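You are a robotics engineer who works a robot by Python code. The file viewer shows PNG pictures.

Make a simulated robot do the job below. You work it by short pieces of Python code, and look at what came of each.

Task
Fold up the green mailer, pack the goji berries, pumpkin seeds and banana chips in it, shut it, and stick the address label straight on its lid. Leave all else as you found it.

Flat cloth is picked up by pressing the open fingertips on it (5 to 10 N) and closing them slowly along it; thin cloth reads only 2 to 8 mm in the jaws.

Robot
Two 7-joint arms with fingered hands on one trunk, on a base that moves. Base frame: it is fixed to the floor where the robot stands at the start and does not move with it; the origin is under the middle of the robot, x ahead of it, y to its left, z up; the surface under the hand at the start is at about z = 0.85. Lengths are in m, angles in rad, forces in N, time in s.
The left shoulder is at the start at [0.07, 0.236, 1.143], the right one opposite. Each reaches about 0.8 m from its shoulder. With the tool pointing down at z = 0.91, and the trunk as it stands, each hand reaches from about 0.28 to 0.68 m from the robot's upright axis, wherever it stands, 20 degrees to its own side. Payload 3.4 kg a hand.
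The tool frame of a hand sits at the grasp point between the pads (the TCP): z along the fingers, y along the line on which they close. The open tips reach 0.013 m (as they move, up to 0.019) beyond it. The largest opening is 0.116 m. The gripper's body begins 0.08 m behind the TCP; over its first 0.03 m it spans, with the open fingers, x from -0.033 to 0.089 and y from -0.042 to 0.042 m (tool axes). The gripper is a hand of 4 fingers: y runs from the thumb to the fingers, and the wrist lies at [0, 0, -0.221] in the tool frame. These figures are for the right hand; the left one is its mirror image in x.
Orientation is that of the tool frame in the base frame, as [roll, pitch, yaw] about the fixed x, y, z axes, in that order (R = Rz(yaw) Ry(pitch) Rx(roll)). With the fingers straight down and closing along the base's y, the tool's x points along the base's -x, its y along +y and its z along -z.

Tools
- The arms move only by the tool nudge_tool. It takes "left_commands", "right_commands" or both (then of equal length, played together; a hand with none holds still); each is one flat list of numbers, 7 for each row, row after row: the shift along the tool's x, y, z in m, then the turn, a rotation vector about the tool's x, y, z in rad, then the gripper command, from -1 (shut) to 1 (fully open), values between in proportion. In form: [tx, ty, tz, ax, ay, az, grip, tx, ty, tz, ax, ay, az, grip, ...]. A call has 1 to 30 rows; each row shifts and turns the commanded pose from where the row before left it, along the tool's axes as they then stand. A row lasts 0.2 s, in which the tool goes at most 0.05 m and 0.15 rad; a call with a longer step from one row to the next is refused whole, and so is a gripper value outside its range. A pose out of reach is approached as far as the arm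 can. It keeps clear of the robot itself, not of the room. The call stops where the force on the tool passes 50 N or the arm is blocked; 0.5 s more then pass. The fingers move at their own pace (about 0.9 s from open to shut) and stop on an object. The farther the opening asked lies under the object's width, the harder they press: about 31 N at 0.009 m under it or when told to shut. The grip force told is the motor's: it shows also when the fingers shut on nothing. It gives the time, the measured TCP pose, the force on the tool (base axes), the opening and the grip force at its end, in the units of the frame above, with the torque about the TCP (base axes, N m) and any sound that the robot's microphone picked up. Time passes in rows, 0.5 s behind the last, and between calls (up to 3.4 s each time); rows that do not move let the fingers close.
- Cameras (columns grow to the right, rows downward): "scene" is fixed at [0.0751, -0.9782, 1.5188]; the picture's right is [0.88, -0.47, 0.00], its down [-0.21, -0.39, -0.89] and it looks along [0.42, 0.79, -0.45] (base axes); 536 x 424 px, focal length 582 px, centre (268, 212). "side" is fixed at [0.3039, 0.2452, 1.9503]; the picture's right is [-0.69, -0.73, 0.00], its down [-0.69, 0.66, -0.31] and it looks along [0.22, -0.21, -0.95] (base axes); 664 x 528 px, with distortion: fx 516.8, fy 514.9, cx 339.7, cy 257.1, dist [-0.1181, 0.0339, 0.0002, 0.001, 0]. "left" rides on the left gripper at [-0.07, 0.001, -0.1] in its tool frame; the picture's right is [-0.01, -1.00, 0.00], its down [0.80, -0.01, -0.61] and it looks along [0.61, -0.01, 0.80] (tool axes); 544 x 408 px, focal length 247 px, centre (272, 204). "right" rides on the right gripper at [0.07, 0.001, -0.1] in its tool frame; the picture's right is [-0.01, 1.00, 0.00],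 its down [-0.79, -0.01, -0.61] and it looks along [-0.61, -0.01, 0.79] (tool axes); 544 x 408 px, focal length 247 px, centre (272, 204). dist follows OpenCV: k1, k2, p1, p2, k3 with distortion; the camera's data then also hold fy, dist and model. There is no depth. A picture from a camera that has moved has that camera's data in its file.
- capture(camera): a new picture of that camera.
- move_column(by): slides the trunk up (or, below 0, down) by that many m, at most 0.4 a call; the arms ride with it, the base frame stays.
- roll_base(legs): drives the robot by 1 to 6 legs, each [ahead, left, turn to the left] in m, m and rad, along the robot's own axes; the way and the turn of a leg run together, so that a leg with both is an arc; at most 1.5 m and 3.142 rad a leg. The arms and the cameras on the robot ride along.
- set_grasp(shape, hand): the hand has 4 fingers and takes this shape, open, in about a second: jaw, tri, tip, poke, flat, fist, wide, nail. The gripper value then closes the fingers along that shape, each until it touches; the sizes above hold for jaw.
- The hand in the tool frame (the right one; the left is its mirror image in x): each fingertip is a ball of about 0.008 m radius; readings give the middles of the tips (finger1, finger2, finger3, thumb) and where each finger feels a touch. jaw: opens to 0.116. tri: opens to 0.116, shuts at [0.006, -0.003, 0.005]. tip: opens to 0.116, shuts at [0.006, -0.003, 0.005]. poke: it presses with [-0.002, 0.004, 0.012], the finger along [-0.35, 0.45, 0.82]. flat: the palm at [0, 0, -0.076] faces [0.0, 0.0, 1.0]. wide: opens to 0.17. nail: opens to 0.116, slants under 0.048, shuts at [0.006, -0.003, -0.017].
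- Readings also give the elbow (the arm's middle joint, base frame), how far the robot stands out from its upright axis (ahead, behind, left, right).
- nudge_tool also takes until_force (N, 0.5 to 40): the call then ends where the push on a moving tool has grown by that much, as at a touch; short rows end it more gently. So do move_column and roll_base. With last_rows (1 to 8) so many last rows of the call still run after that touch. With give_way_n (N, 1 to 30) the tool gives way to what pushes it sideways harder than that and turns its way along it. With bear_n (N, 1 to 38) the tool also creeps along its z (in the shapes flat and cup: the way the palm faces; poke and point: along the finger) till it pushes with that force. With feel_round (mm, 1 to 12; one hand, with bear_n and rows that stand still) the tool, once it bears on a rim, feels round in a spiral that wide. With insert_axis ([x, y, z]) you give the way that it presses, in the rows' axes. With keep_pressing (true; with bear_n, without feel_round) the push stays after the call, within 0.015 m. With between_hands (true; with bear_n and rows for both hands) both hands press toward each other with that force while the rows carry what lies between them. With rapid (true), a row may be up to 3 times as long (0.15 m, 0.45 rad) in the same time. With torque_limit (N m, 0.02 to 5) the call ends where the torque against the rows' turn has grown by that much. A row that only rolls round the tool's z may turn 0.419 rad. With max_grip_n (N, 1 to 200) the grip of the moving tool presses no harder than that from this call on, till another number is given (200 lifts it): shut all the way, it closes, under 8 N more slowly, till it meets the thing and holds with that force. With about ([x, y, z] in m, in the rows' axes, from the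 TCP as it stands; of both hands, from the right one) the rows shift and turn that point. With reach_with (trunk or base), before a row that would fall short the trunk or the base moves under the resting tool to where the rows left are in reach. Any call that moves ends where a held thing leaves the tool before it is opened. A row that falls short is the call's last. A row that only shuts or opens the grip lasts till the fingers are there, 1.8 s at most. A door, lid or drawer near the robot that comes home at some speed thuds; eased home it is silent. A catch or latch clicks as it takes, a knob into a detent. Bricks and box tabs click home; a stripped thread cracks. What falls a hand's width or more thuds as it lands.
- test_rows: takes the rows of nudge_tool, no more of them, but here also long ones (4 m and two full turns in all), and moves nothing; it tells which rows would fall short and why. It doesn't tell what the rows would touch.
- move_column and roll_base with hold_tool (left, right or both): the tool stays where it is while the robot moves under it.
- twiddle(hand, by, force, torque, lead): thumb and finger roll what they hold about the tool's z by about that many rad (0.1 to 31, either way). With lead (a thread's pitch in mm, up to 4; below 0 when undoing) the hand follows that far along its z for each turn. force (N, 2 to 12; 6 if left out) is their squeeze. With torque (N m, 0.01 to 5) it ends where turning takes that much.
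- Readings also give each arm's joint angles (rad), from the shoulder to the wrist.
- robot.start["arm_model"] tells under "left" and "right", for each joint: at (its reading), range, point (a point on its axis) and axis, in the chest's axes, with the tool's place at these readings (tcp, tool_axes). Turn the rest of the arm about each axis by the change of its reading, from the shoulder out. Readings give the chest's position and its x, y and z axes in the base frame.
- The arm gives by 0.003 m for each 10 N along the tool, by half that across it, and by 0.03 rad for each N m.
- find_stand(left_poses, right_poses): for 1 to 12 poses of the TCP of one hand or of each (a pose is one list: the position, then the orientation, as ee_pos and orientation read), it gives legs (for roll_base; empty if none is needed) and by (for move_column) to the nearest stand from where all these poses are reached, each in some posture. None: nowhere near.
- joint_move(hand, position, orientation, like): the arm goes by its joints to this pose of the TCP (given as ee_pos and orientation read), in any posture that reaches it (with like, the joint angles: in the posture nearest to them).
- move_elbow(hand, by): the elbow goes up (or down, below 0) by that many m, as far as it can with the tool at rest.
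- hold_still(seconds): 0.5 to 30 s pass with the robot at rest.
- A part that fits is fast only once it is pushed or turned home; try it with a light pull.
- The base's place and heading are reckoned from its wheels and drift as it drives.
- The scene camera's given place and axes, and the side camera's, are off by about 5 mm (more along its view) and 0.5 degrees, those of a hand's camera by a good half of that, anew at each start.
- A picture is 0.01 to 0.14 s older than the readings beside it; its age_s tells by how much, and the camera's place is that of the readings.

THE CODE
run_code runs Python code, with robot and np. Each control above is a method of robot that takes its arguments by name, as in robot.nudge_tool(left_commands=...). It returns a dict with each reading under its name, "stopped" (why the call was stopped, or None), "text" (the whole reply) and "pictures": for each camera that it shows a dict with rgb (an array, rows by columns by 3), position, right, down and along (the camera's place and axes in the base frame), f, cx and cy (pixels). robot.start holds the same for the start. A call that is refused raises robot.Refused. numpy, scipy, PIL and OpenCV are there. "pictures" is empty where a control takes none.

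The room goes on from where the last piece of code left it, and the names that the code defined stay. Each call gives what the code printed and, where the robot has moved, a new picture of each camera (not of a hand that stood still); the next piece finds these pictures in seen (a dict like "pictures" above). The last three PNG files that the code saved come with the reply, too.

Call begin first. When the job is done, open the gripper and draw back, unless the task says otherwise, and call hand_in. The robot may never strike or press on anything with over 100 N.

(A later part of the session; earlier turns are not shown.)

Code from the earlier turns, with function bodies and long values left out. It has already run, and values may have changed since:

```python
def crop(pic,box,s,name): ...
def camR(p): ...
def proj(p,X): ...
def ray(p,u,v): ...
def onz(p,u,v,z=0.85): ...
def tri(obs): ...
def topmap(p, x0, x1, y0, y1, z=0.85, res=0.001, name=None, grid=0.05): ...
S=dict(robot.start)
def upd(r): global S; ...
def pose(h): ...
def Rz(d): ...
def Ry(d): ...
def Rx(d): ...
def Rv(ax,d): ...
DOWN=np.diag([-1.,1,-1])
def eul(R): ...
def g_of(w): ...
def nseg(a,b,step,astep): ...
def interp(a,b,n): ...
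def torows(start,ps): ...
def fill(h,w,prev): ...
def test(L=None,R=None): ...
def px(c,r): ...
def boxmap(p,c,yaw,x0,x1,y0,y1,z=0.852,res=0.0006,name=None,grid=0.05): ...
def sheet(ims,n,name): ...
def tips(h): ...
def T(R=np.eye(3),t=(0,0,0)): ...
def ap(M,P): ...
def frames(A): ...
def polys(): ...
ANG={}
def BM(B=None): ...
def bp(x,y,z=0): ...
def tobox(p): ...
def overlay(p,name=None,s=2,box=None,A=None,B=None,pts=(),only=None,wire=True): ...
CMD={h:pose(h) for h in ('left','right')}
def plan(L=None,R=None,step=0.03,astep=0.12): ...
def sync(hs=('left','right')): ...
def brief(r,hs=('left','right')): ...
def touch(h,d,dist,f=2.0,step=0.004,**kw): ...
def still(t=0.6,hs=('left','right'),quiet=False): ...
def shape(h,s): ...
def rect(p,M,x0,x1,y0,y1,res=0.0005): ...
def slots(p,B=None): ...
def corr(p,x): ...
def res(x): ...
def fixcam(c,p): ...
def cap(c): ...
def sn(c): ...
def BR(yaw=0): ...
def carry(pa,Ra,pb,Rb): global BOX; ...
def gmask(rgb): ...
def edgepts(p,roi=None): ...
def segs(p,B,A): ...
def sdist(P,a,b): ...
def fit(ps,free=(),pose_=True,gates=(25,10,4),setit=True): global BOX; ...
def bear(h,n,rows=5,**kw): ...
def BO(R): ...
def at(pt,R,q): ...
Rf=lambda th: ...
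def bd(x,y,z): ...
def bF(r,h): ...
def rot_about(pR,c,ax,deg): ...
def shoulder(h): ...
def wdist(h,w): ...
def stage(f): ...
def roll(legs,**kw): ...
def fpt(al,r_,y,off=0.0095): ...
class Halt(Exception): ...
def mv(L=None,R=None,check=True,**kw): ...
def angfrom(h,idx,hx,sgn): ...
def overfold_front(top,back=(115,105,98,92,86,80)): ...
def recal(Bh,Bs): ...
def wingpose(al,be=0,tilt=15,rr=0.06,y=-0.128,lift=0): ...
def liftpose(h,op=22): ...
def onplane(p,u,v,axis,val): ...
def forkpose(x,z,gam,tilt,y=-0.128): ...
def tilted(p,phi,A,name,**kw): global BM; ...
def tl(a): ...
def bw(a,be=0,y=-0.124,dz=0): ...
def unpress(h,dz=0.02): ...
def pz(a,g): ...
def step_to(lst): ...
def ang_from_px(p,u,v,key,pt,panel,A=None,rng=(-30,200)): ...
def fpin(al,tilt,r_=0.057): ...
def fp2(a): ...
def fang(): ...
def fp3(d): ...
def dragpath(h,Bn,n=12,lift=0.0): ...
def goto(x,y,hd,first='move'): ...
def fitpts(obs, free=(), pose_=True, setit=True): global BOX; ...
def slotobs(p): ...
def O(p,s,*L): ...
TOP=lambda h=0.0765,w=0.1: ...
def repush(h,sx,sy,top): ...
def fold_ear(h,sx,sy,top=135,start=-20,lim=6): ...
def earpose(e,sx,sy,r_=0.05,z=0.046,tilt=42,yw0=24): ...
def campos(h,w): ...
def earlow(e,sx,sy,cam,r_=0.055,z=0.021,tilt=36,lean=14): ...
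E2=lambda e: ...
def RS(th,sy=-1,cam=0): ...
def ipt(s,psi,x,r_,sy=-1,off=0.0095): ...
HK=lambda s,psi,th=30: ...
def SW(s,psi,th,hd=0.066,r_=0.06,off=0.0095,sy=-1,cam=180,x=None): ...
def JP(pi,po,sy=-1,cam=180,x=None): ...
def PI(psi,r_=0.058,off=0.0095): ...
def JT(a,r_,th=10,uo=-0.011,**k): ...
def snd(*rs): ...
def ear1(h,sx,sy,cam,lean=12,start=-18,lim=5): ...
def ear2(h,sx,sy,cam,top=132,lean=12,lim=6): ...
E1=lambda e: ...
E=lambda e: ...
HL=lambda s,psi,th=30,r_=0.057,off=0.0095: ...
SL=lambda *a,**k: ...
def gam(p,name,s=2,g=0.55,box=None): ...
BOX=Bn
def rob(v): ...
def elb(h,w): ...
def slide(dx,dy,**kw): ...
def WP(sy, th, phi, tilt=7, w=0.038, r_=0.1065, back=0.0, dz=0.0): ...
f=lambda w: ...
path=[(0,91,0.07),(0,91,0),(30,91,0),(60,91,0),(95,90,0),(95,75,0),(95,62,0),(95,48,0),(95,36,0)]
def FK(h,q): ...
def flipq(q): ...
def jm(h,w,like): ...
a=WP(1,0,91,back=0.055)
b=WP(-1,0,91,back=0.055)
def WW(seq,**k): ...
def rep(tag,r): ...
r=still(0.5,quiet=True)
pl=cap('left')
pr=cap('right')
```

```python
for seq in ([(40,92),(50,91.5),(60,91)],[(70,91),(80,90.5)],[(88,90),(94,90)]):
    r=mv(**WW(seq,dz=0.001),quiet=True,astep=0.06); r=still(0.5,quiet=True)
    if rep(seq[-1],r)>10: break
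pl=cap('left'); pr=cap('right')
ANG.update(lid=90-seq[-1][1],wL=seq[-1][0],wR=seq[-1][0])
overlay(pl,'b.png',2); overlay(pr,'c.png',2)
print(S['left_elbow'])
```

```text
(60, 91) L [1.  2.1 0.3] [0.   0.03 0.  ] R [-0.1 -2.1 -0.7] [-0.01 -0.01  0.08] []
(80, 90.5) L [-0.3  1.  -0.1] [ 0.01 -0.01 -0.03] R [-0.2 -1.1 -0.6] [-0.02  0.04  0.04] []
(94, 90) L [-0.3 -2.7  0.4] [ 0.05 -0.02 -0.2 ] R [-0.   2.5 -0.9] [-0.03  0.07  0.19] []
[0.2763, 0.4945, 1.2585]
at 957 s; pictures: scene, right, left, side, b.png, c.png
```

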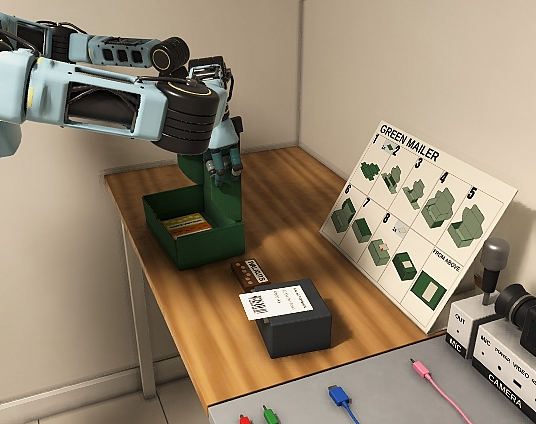

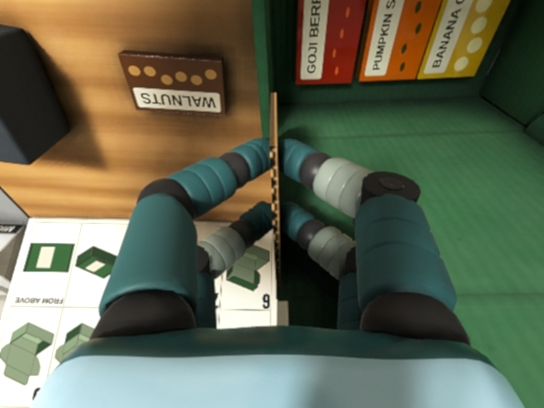

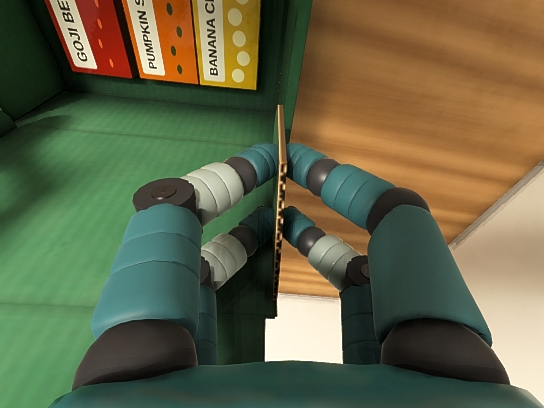

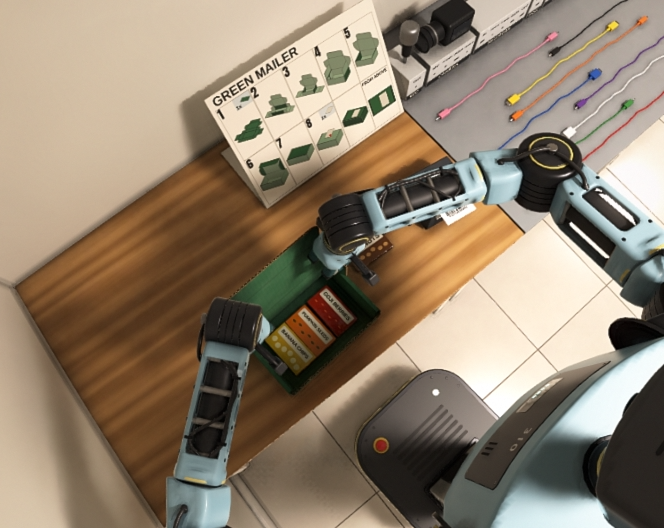

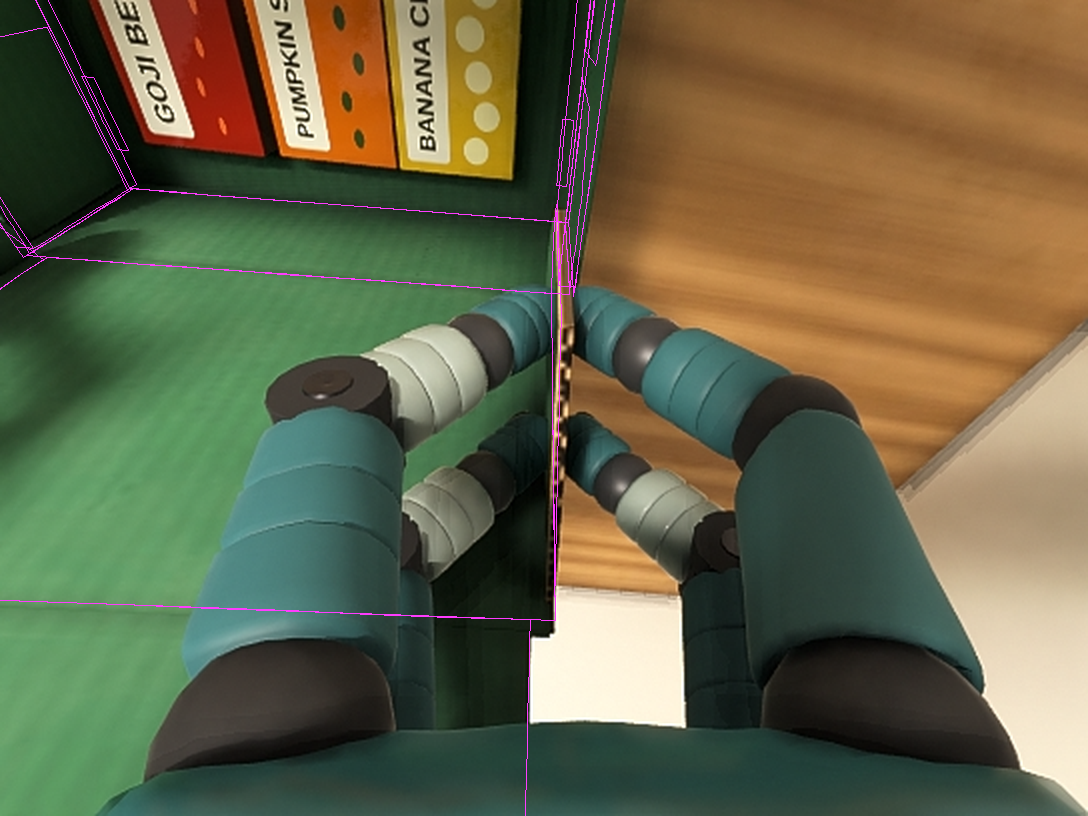

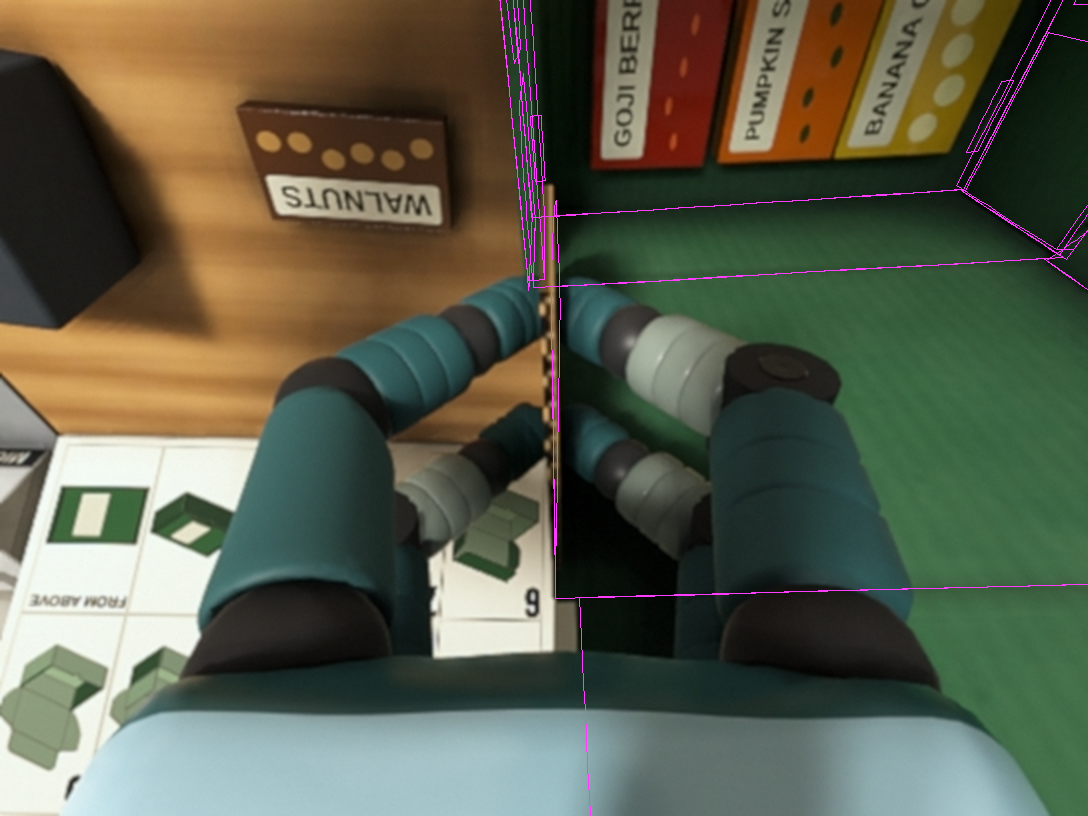

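```python
for seq in ([(95,85),(95,80)],[(95,73),(95,66)]):
    r=mv(**WW(seq,dz=0.0015),quiet=True,astep=0.05); r=still(0.5,quiet=True)
    if rep(seq[-1],r)>10: break
pl=cap('left'); pr=cap('right')
ANG.update(lid=90-seq[-1][1],wL=93,wR=93)
overlay(pl,'b.png',2); gam(pr,'c.png',g=0.7)
print(S['left_elbow'])
```

```text
(95, 80) L [ 0.5 -1.1 -0.2] [ 0.05 -0.01 -0.05] R [ 0.2  0.9 -0.5] [-0.06  0.06  0.12] []
(95, 66) L [ 0.3  1.  -0.1] [0.01 0.1  0.  ] R [-1.1 -0.1  1.3] [-0.04  0.11  0.05] []
[0.2182, 0.5383, 1.2401]
at 962 s; pictures: scene, right, left, side, b.png, c.png
```

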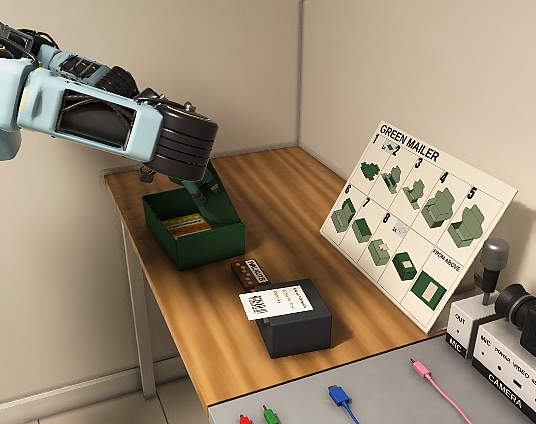

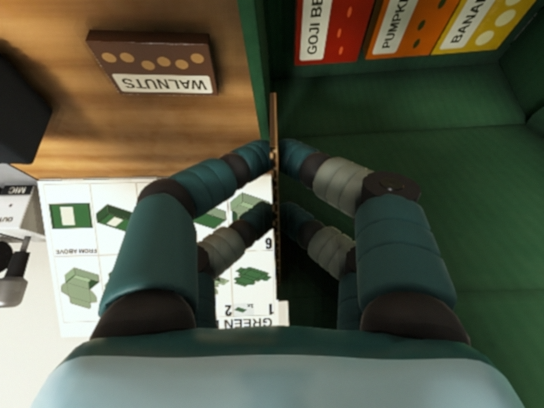

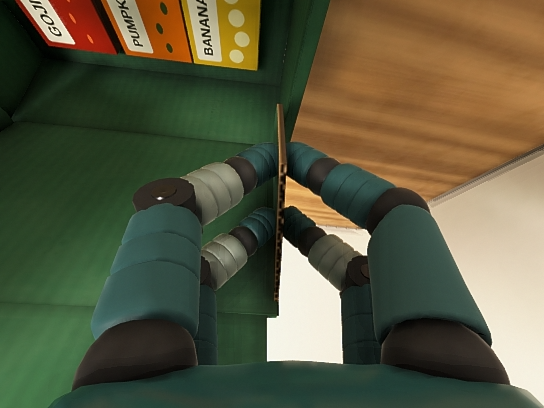

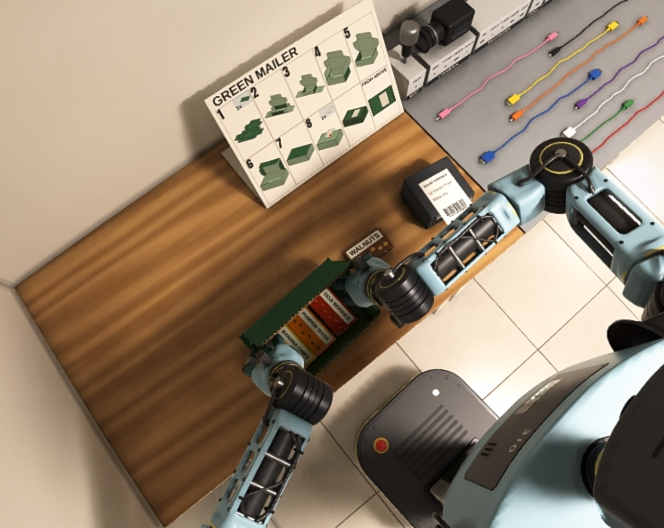

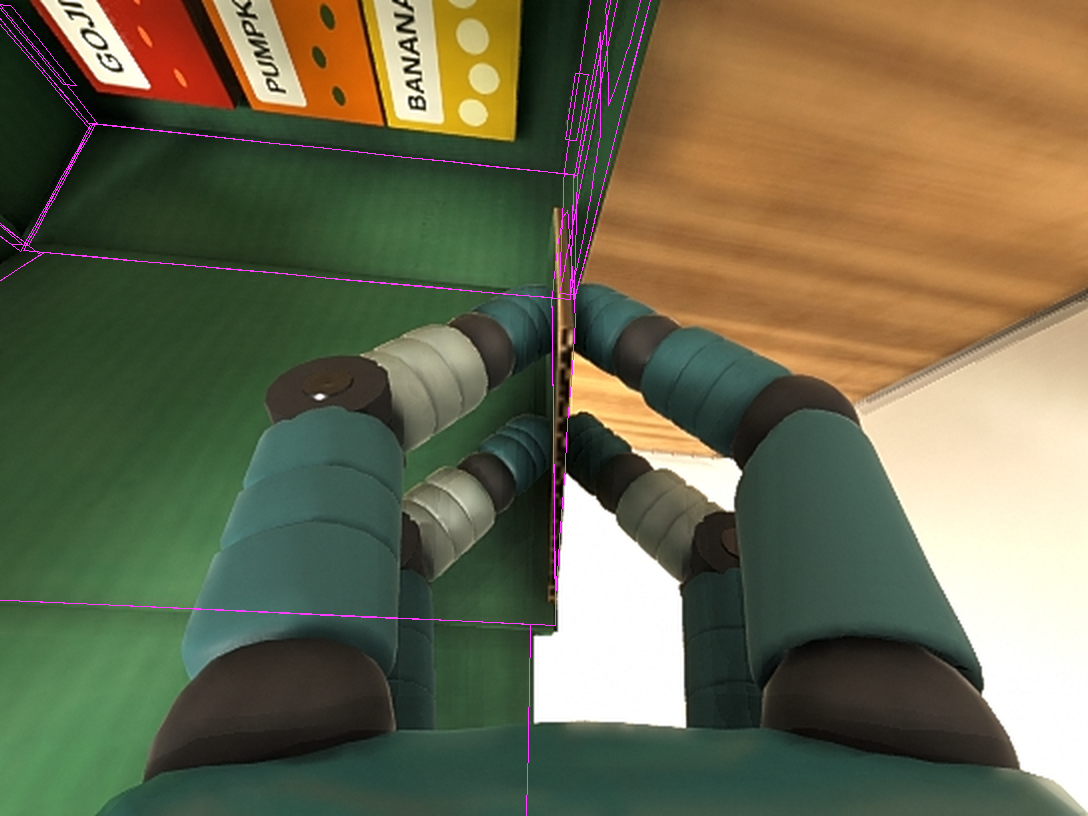

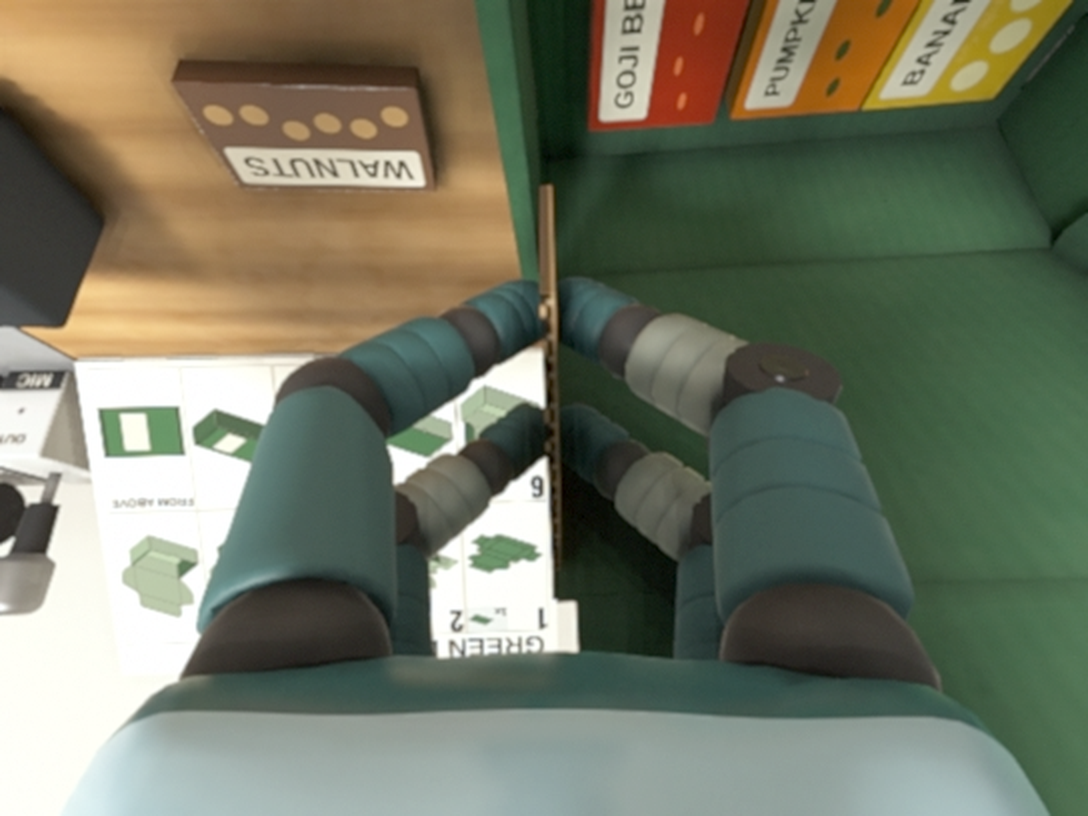

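```python
for seq in ([(95,63),(95,60)],[(95,57),(95,54)],[(95,50),(95,46)],[(95,41),(95,37)]):
    r=mv(**WW(seq,dz=0.002),quiet=True,astep=0.04); r=still(0.5,quiet=True)
    if rep(seq[-1],r)>7: break
pl=cap('left'); pr=cap('right'); pc=cap('scene')
ANG.update(lid=90-seq[-1][1],wL=93,wR=93)
gam(pl,'b.png',g=0.7); gam(pr,'c.png',g=0.7); overlay(pc,'a.png',5,box=(110,130,290,290))
print(S['left_elbow'],S['right_elbow'])
```

```text
(95, 60) L [-0.1  0.6 -0.2] [0.01 0.08 0.  ] R [0.2 0.  1.8] [-0.03  0.04  0.05] []
(95, 54) L [ 0.4 -2.4  0. ] [ 0.08  0.03 -0.08] R [0.7 2.4 1.4] [-0.08  0.13  0.1 ] []
(95, 46) L [ 0.2 -0.2 -0.1] [ 0.05  0.1  -0.04] R [-0.6  0.7  1.3] [-0.11  0.07  0.04] []
(95, 37) L [-0.1 -0.  -0.3] [ 0.03  0.05 -0.01] R [-0.5  1.3  2.7] [-0.05  0.05  0.  ] []
[0.1767, 0.5334, 1.1968] [0.313, -0.226, 1.1952]
at 969 s; pictures: scene, right, left, side, b.png, c.png, a.png
```

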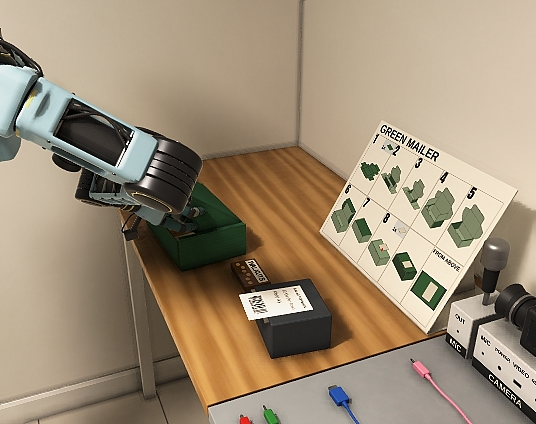

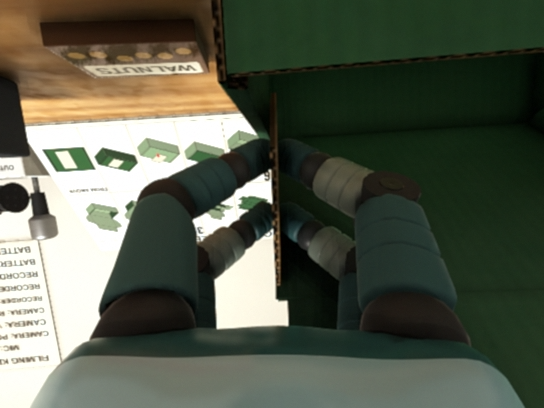

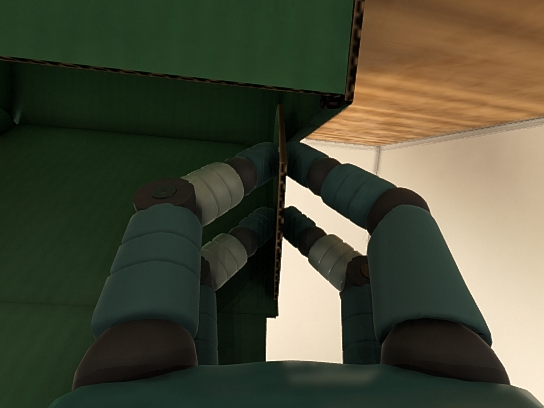

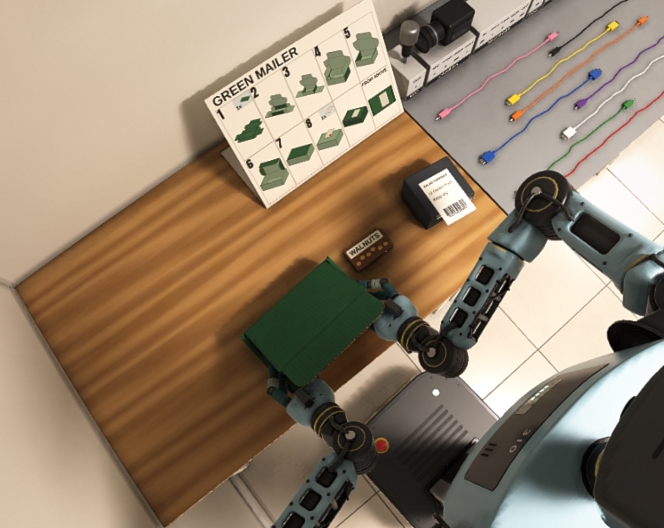

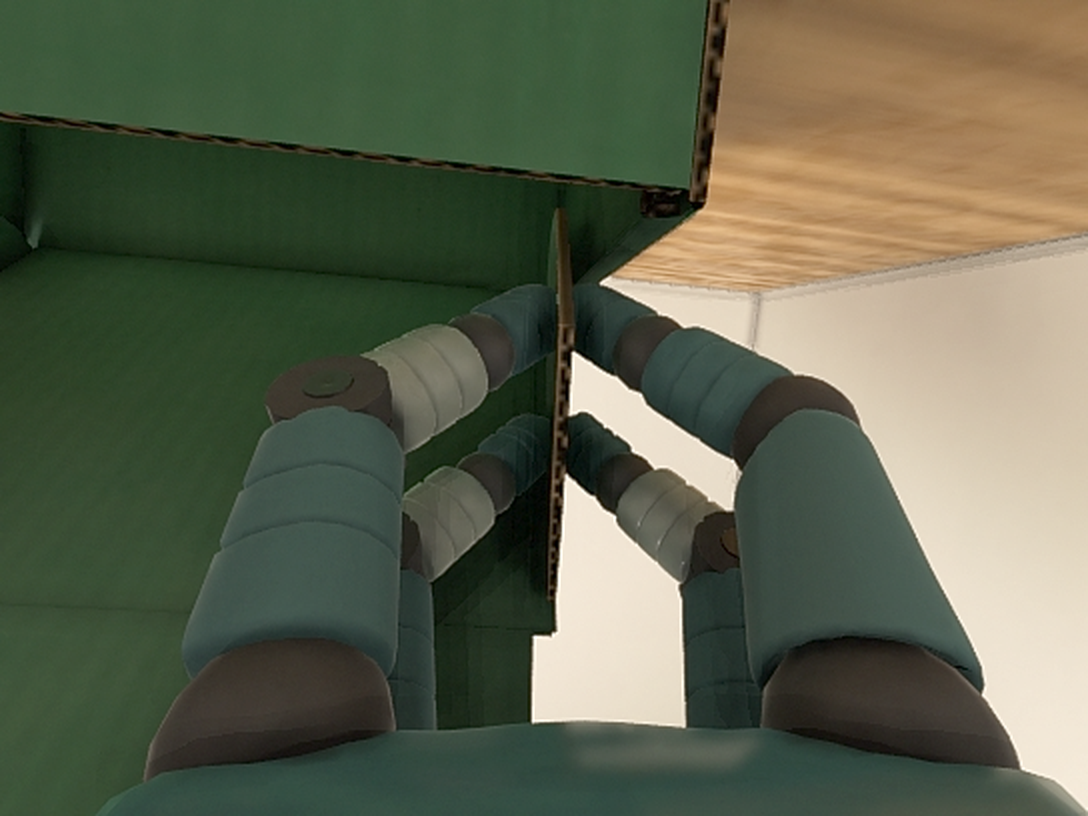

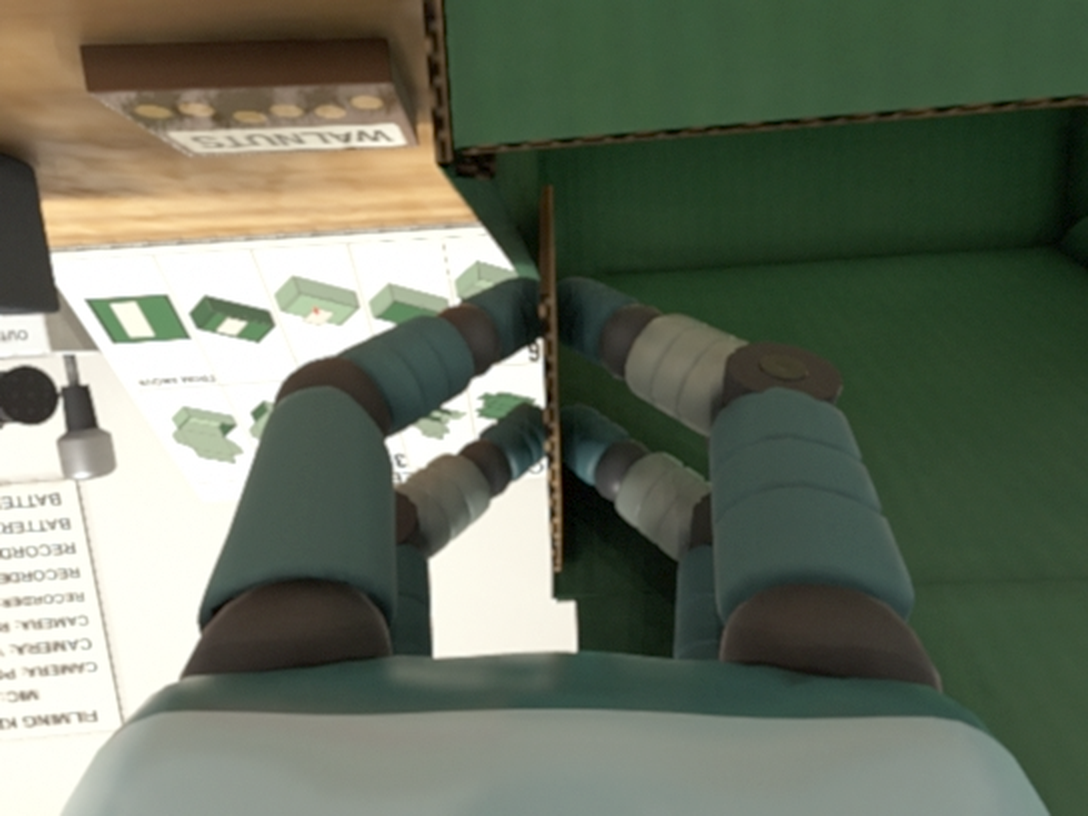

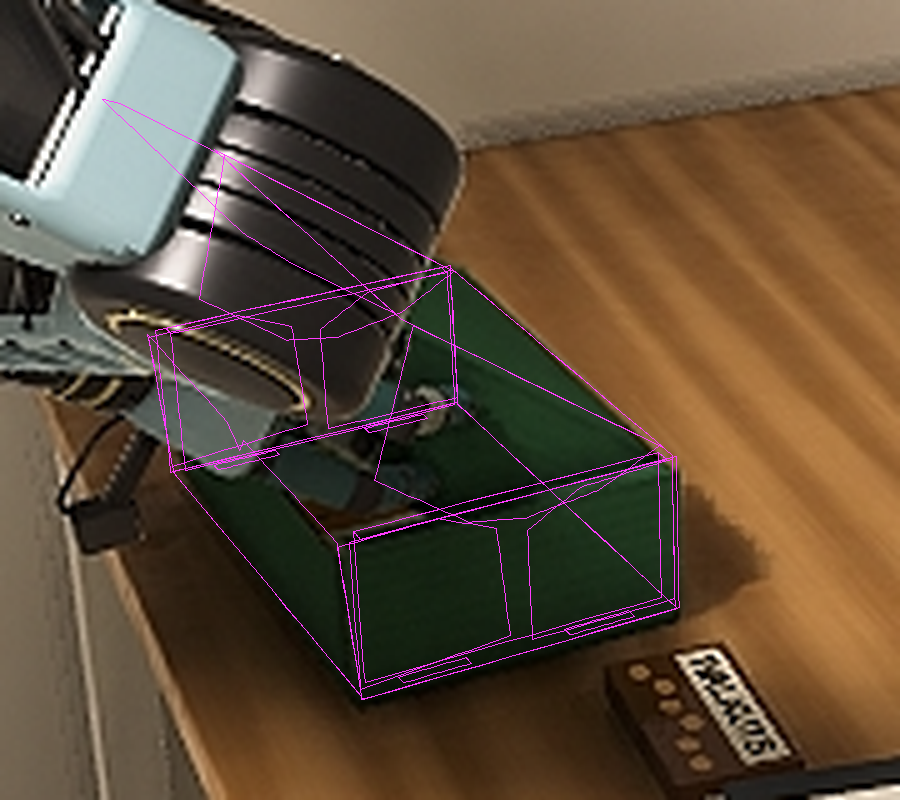

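```python
r=mv(L=[(*CMD['left'],g_of(0.006))],R=[(*CMD['right'],g_of(0.006))],quiet=True); r=still(0.6,quiet=True); rep('6',r)
r=mv(L=[(*CMD['left'],g_of(0.02))],R=[(*CMD['right'],g_of(0.02))],quiet=True); r=still(1.5,quiet=True); rep('20',r); print(r.get('left_touch'),r.get('right_touch'))
pl=cap('left'); pr=cap('right'); pc=cap('scene')
gam(pl,'b.png',g=0.7); overlay(pr,'c.png',2); overlay(pc,'a.png',5,box=(110,130,290,290))
```

```text
6 L [-0.   1.1 -0.2] [ 0.02 -0.   -0.01] R [-0.7  0.2  2.4] [-0.03  0.03  0.06] []
20 L [-0.2 -0.   0.1] [-0.03  0.   -0.03] R [-0.   0.1  0.2] [0.   0.03 0.03] []
None None
at 973 s; pictures: scene, right, left, side, b.png, c.png, a.png
```

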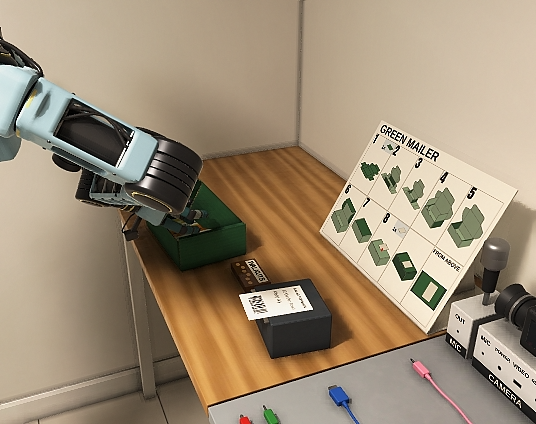

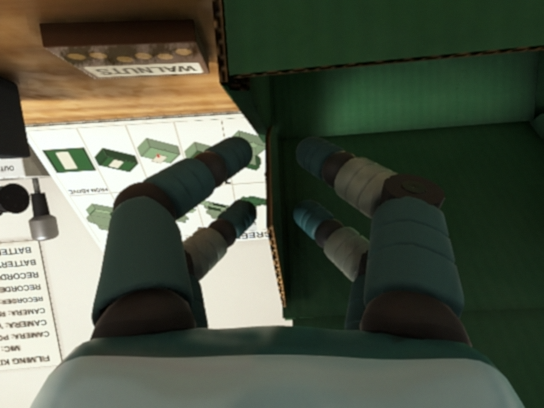

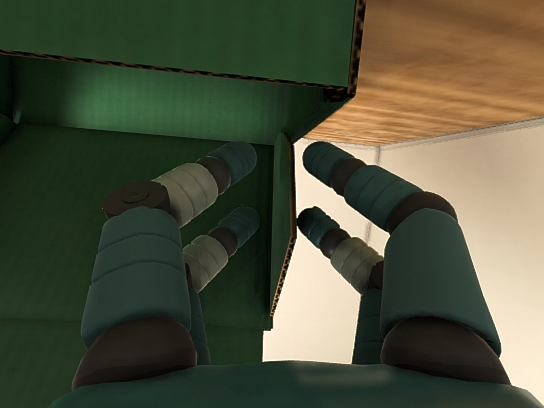

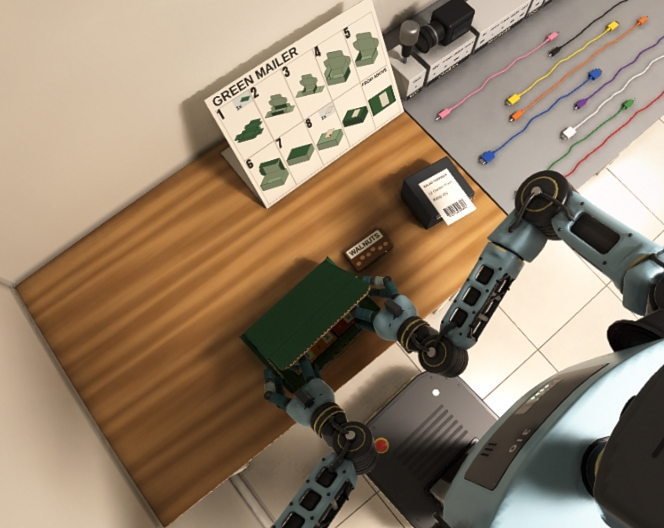

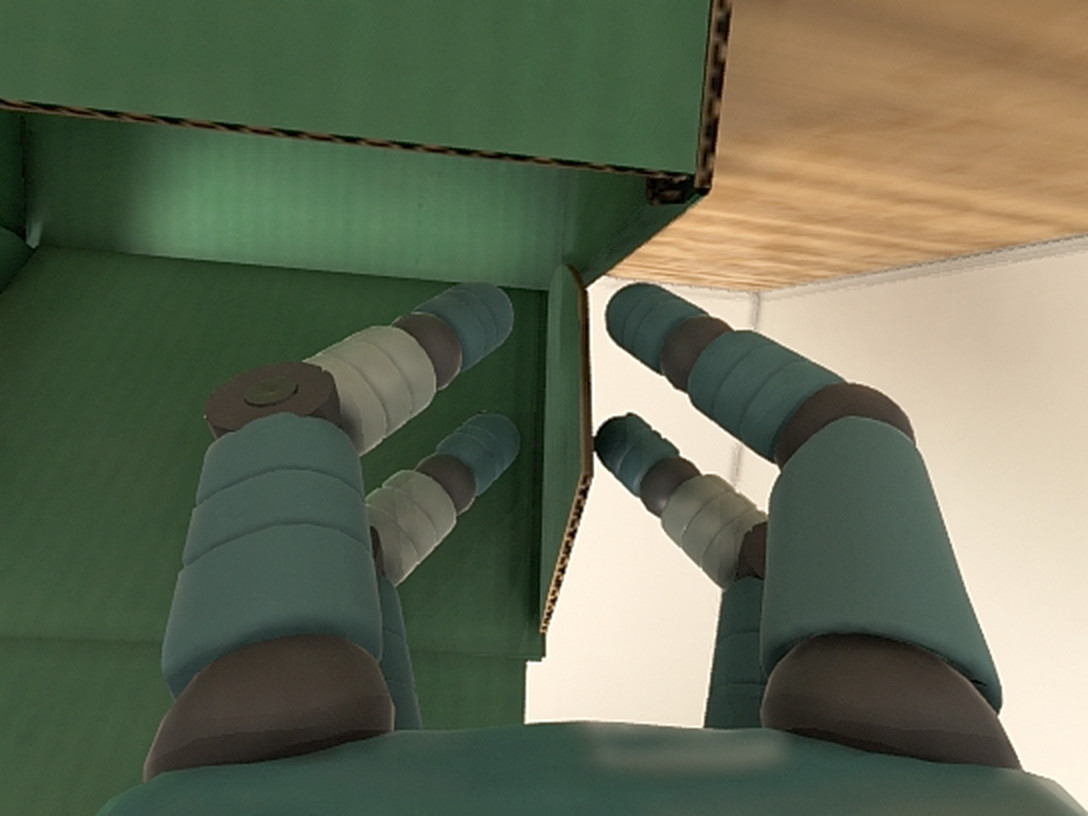

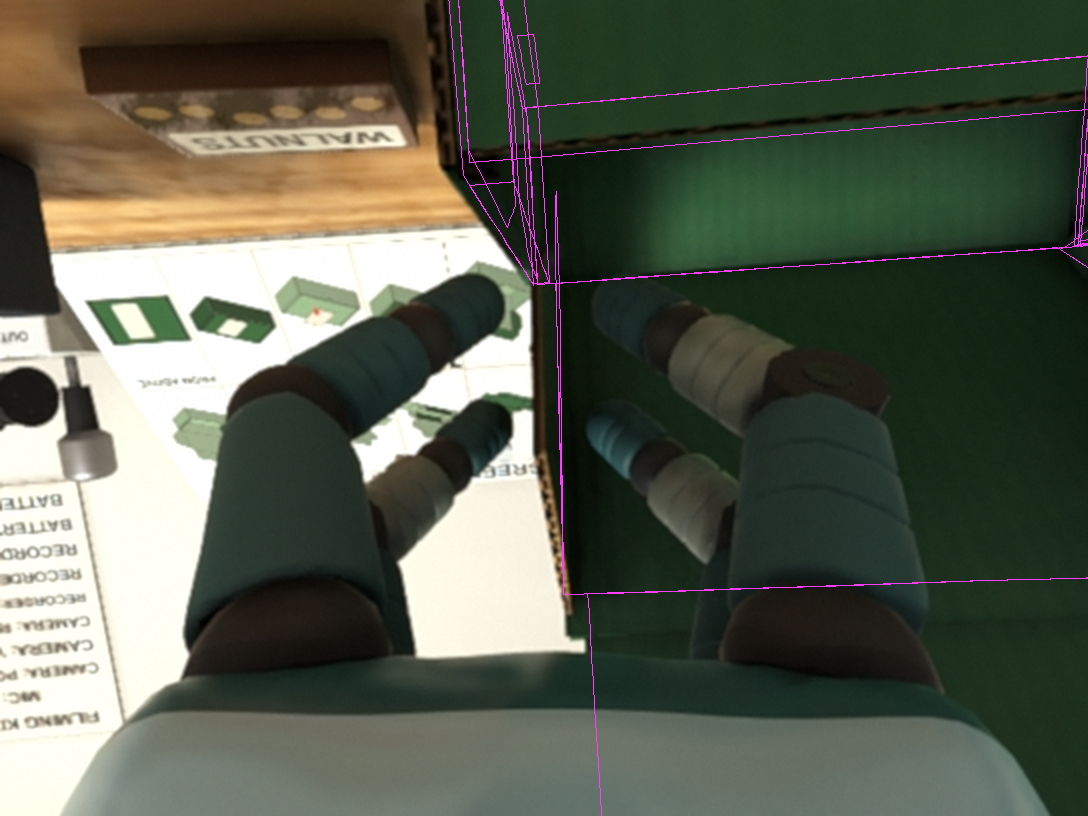

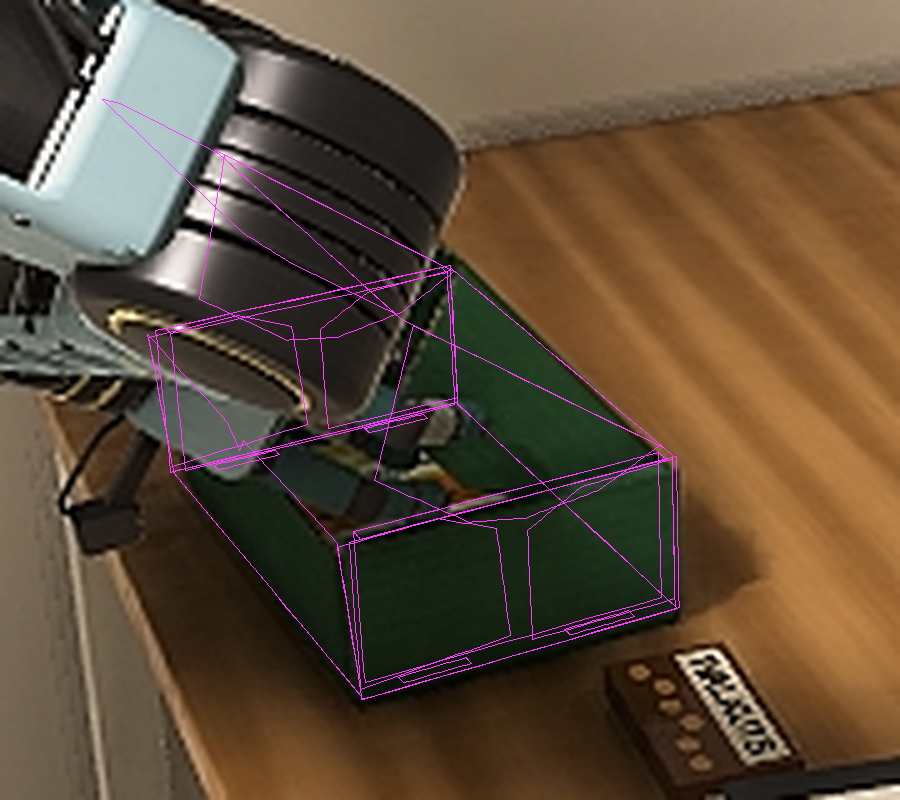

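```python
r=mv(L=[(CMD['left'][0]+[-0.004,0.002,0.004],CMD['left'][1],g_of(0.028))],R=[(CMD['right'][0]+[-0.004,-0.002,0.004],CMD['right'][1],g_of(0.028))],quiet=True)
slide(-0.09,-0.004)
still(0.6)
pl=cap('left'); pr=cap('right'); pc=cap('scene'); ps=cap('side')
ANG.update(lid=41,wL=87,wR=87)
overlay(pl,'b.png',2); overlay(pr,'c.png',2); overlay(pc,'a.png',5,box=(110,130,290,290))
```

```text
robot [-0.0713, 0.0773, 0.01] [0.454, 0.263, 0.515, 0.376] None
t=976.9
 l p=[0.3466 0.2712 0.97  ] box=[-0.1291  0.109   0.1185] o=[172.2 -59.6  12.1] F=[0.3, -0.3, 0.4] T=[0.01, 0.03, 0.03] open=0.0262 gf=0.0 elbow=[0.08 0.53 1.2 ]
 r p=[0.3576 0.0543 0.9705] box=[-0.1281 -0.1082  0.119 ] o=[172.5  59.6 173.4] F=[1.2, -0.1, 0.6] T=[0.01, 0.01, -0.02] open=0.0276 gf=0.1 elbow=[ 0.22 -0.23  1.2 ]
  left_mean force: [-0.22, 0.17, 0.24]
  right_mean force: [0.16, 0.19, -0.06]
at 977 s; pictures: scene, right, left, side, b.png, c.png, a.png
```

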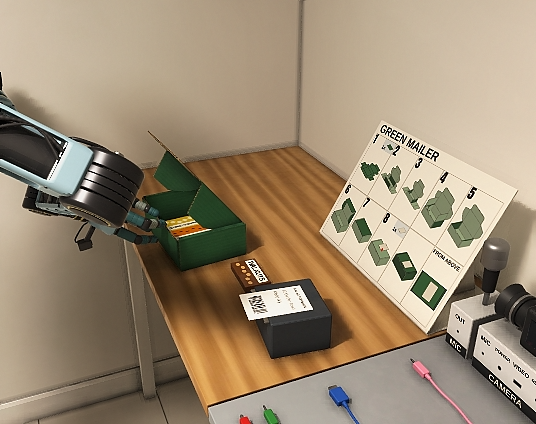

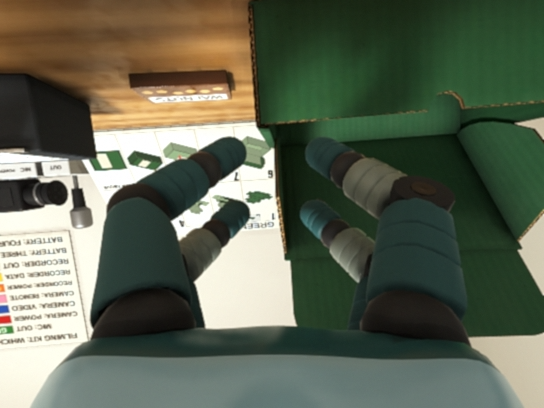

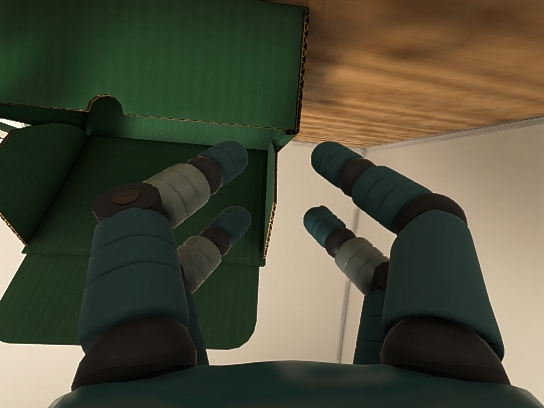

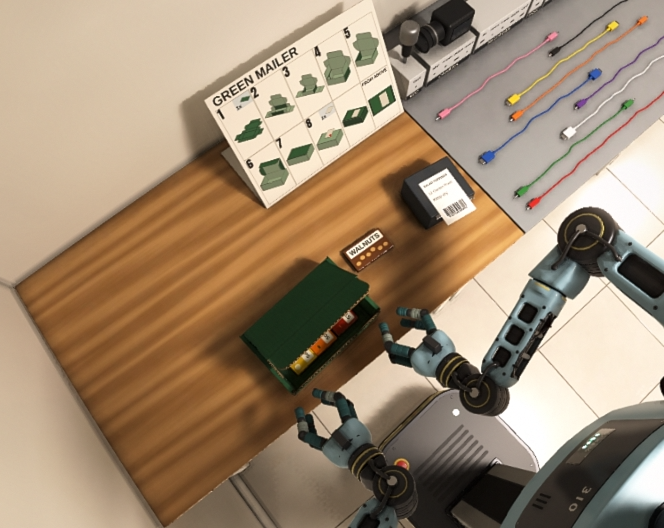

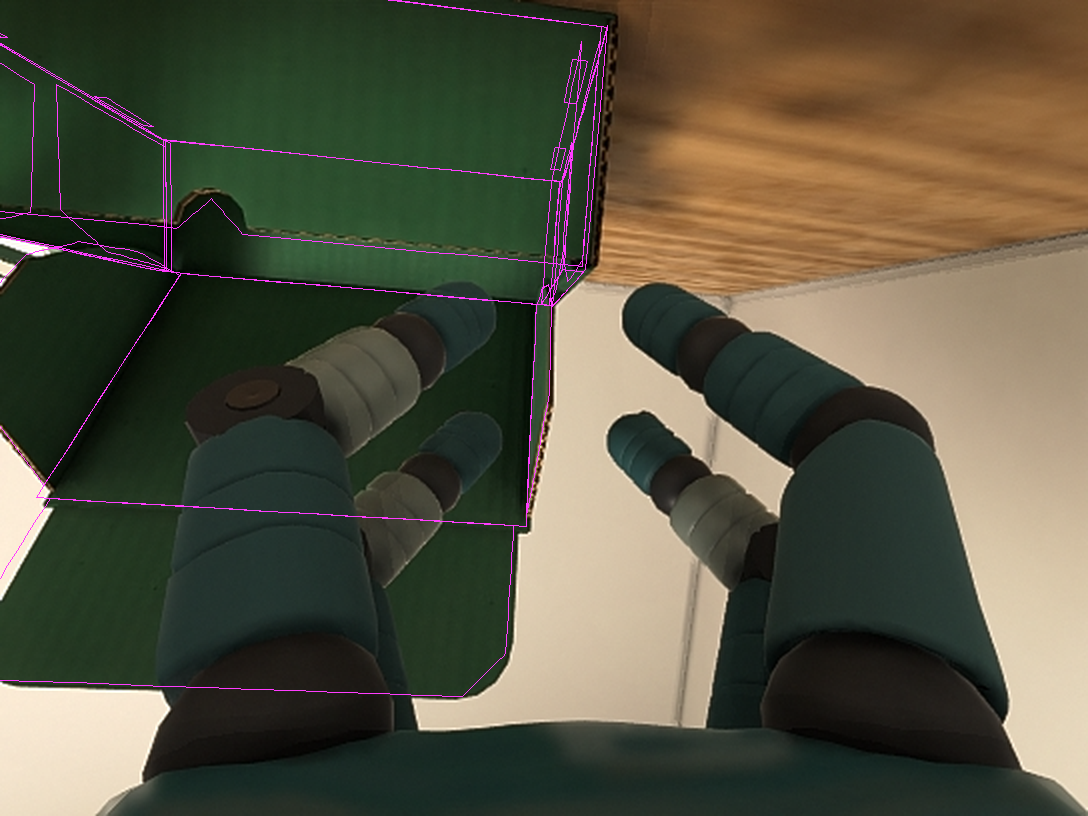

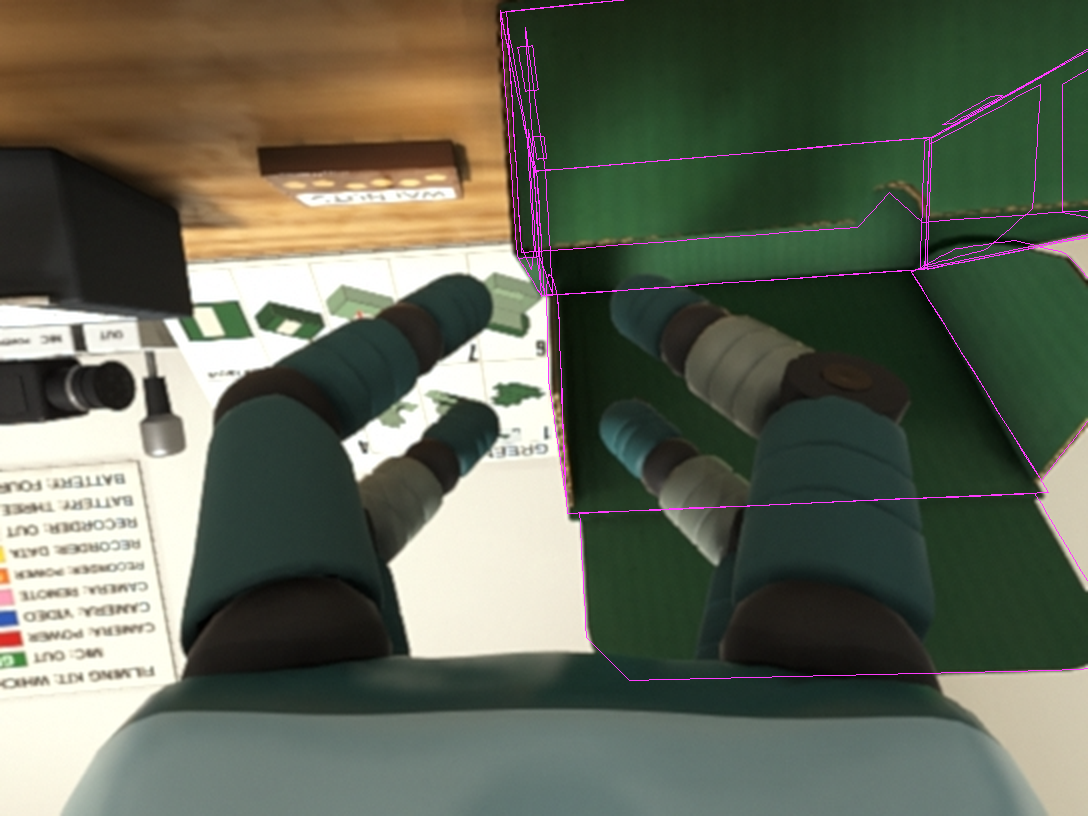

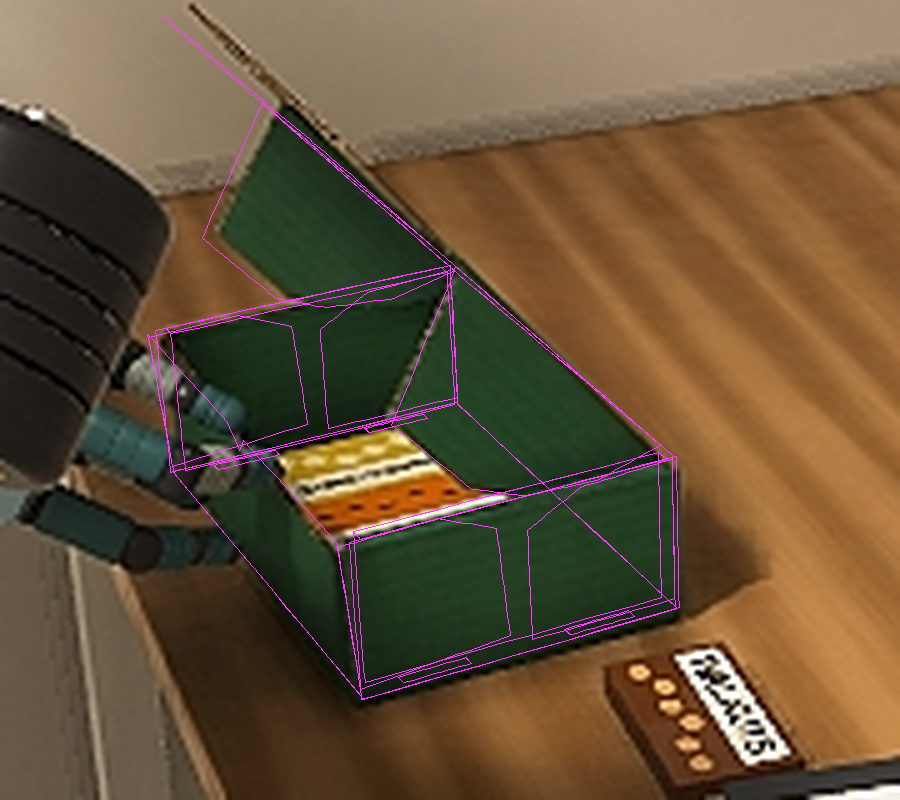

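```python
fitpts(O(pl,2,(528,531,'lid',[0.149,0.111,0]),(44,505,'lid',[0.149,-0.111,0]),(212,190,'front',[0.066,0,0]),(617,17,'base',[-0.077,0.122,0]),(300,692,'tuck',TOP(0.071)))
  +O(pr,2,(570,518,'lid',[0.149,-0.111,0]),(1040,498,'lid',[0.149,0.111,0]),(898,184,'front',[0.066,0,0]),(500,10,'base',[-0.077,-0.122,0]),(1000,671,'tuck',TOP(0.071))),free=('front','lid','tuck'))
slide(-0.12,0.0)
goto(-0.19,0.08,-25)
X,Y,Hh=S['robot x, y, heading']
Wl=[(rob([0.42,0.28,1.12]),Rz(120)@Rx(0)@Ry(15)@DOWN),(rob([0.45,0.48,1.17]),Rz(92)@DOWN,1)]
Wr=[(rob([0.42,-0.08,1.10]),Rz(-25)@Ry(-40)@Rz(45)@DOWN),(rob([0.42,-0.10,1.22]),Rz(0)@Ry(-40)@Rz(90)@DOWN)]
print([elb('left',w) for w in Wl],[w[0].round(2) for w in Wl],[w[0].round(2) for w in Wr])
test(L=Wl,R=Wr)
```

```text
fitpts [0.4793 0.1693 2.7185] {'front': np.float64(84.4), 'lid': np.float64(38.1), 'tuck': np.float64(9.3)} res [ 0.7  0.9  1.1 -0.2 -1.3  1.4 -0.3  3.2  0.4 -1.1  0.9  1.9  0.7  0.3  1.1 -1.  -1.  -0.3]
robot [-0.1937, 0.0749, 0.012] [0.454, 0.263, 0.515, 0.375] None
robot [-0.1867, 0.0816, -0.435] [0.454, 0.263, 0.515, 0.375] None
[(array([0.176, 0.483, 1.338]), np.float64(0.315)), (array([0.175, 0.483, 1.367]), np.float64(0.456))] [array([0.31, 0.16, 1.12]), array([0.42, 0.33, 1.17])] [array([ 0.16, -0.17,  1.1 ]), array([ 0.15, -0.19,  1.22])]
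every row is in reach
left fingertips at the last pose, as now bent (base frame): [[0.401, 0.345, 1.166], [0.402, 0.307, 1.166], [0.446, 0.309, 1.166], [0.445, 0.347, 1.166]]
right fingertips at the last pose, as now bent (base frame): [[0.14, -0.206, 1.202], [0.14, -0.168, 1.202], [0.174, -0.168, 1.231], [0.173, -0.206, 1.231]]
at 982 s; pictures: scene, right, left, side
```

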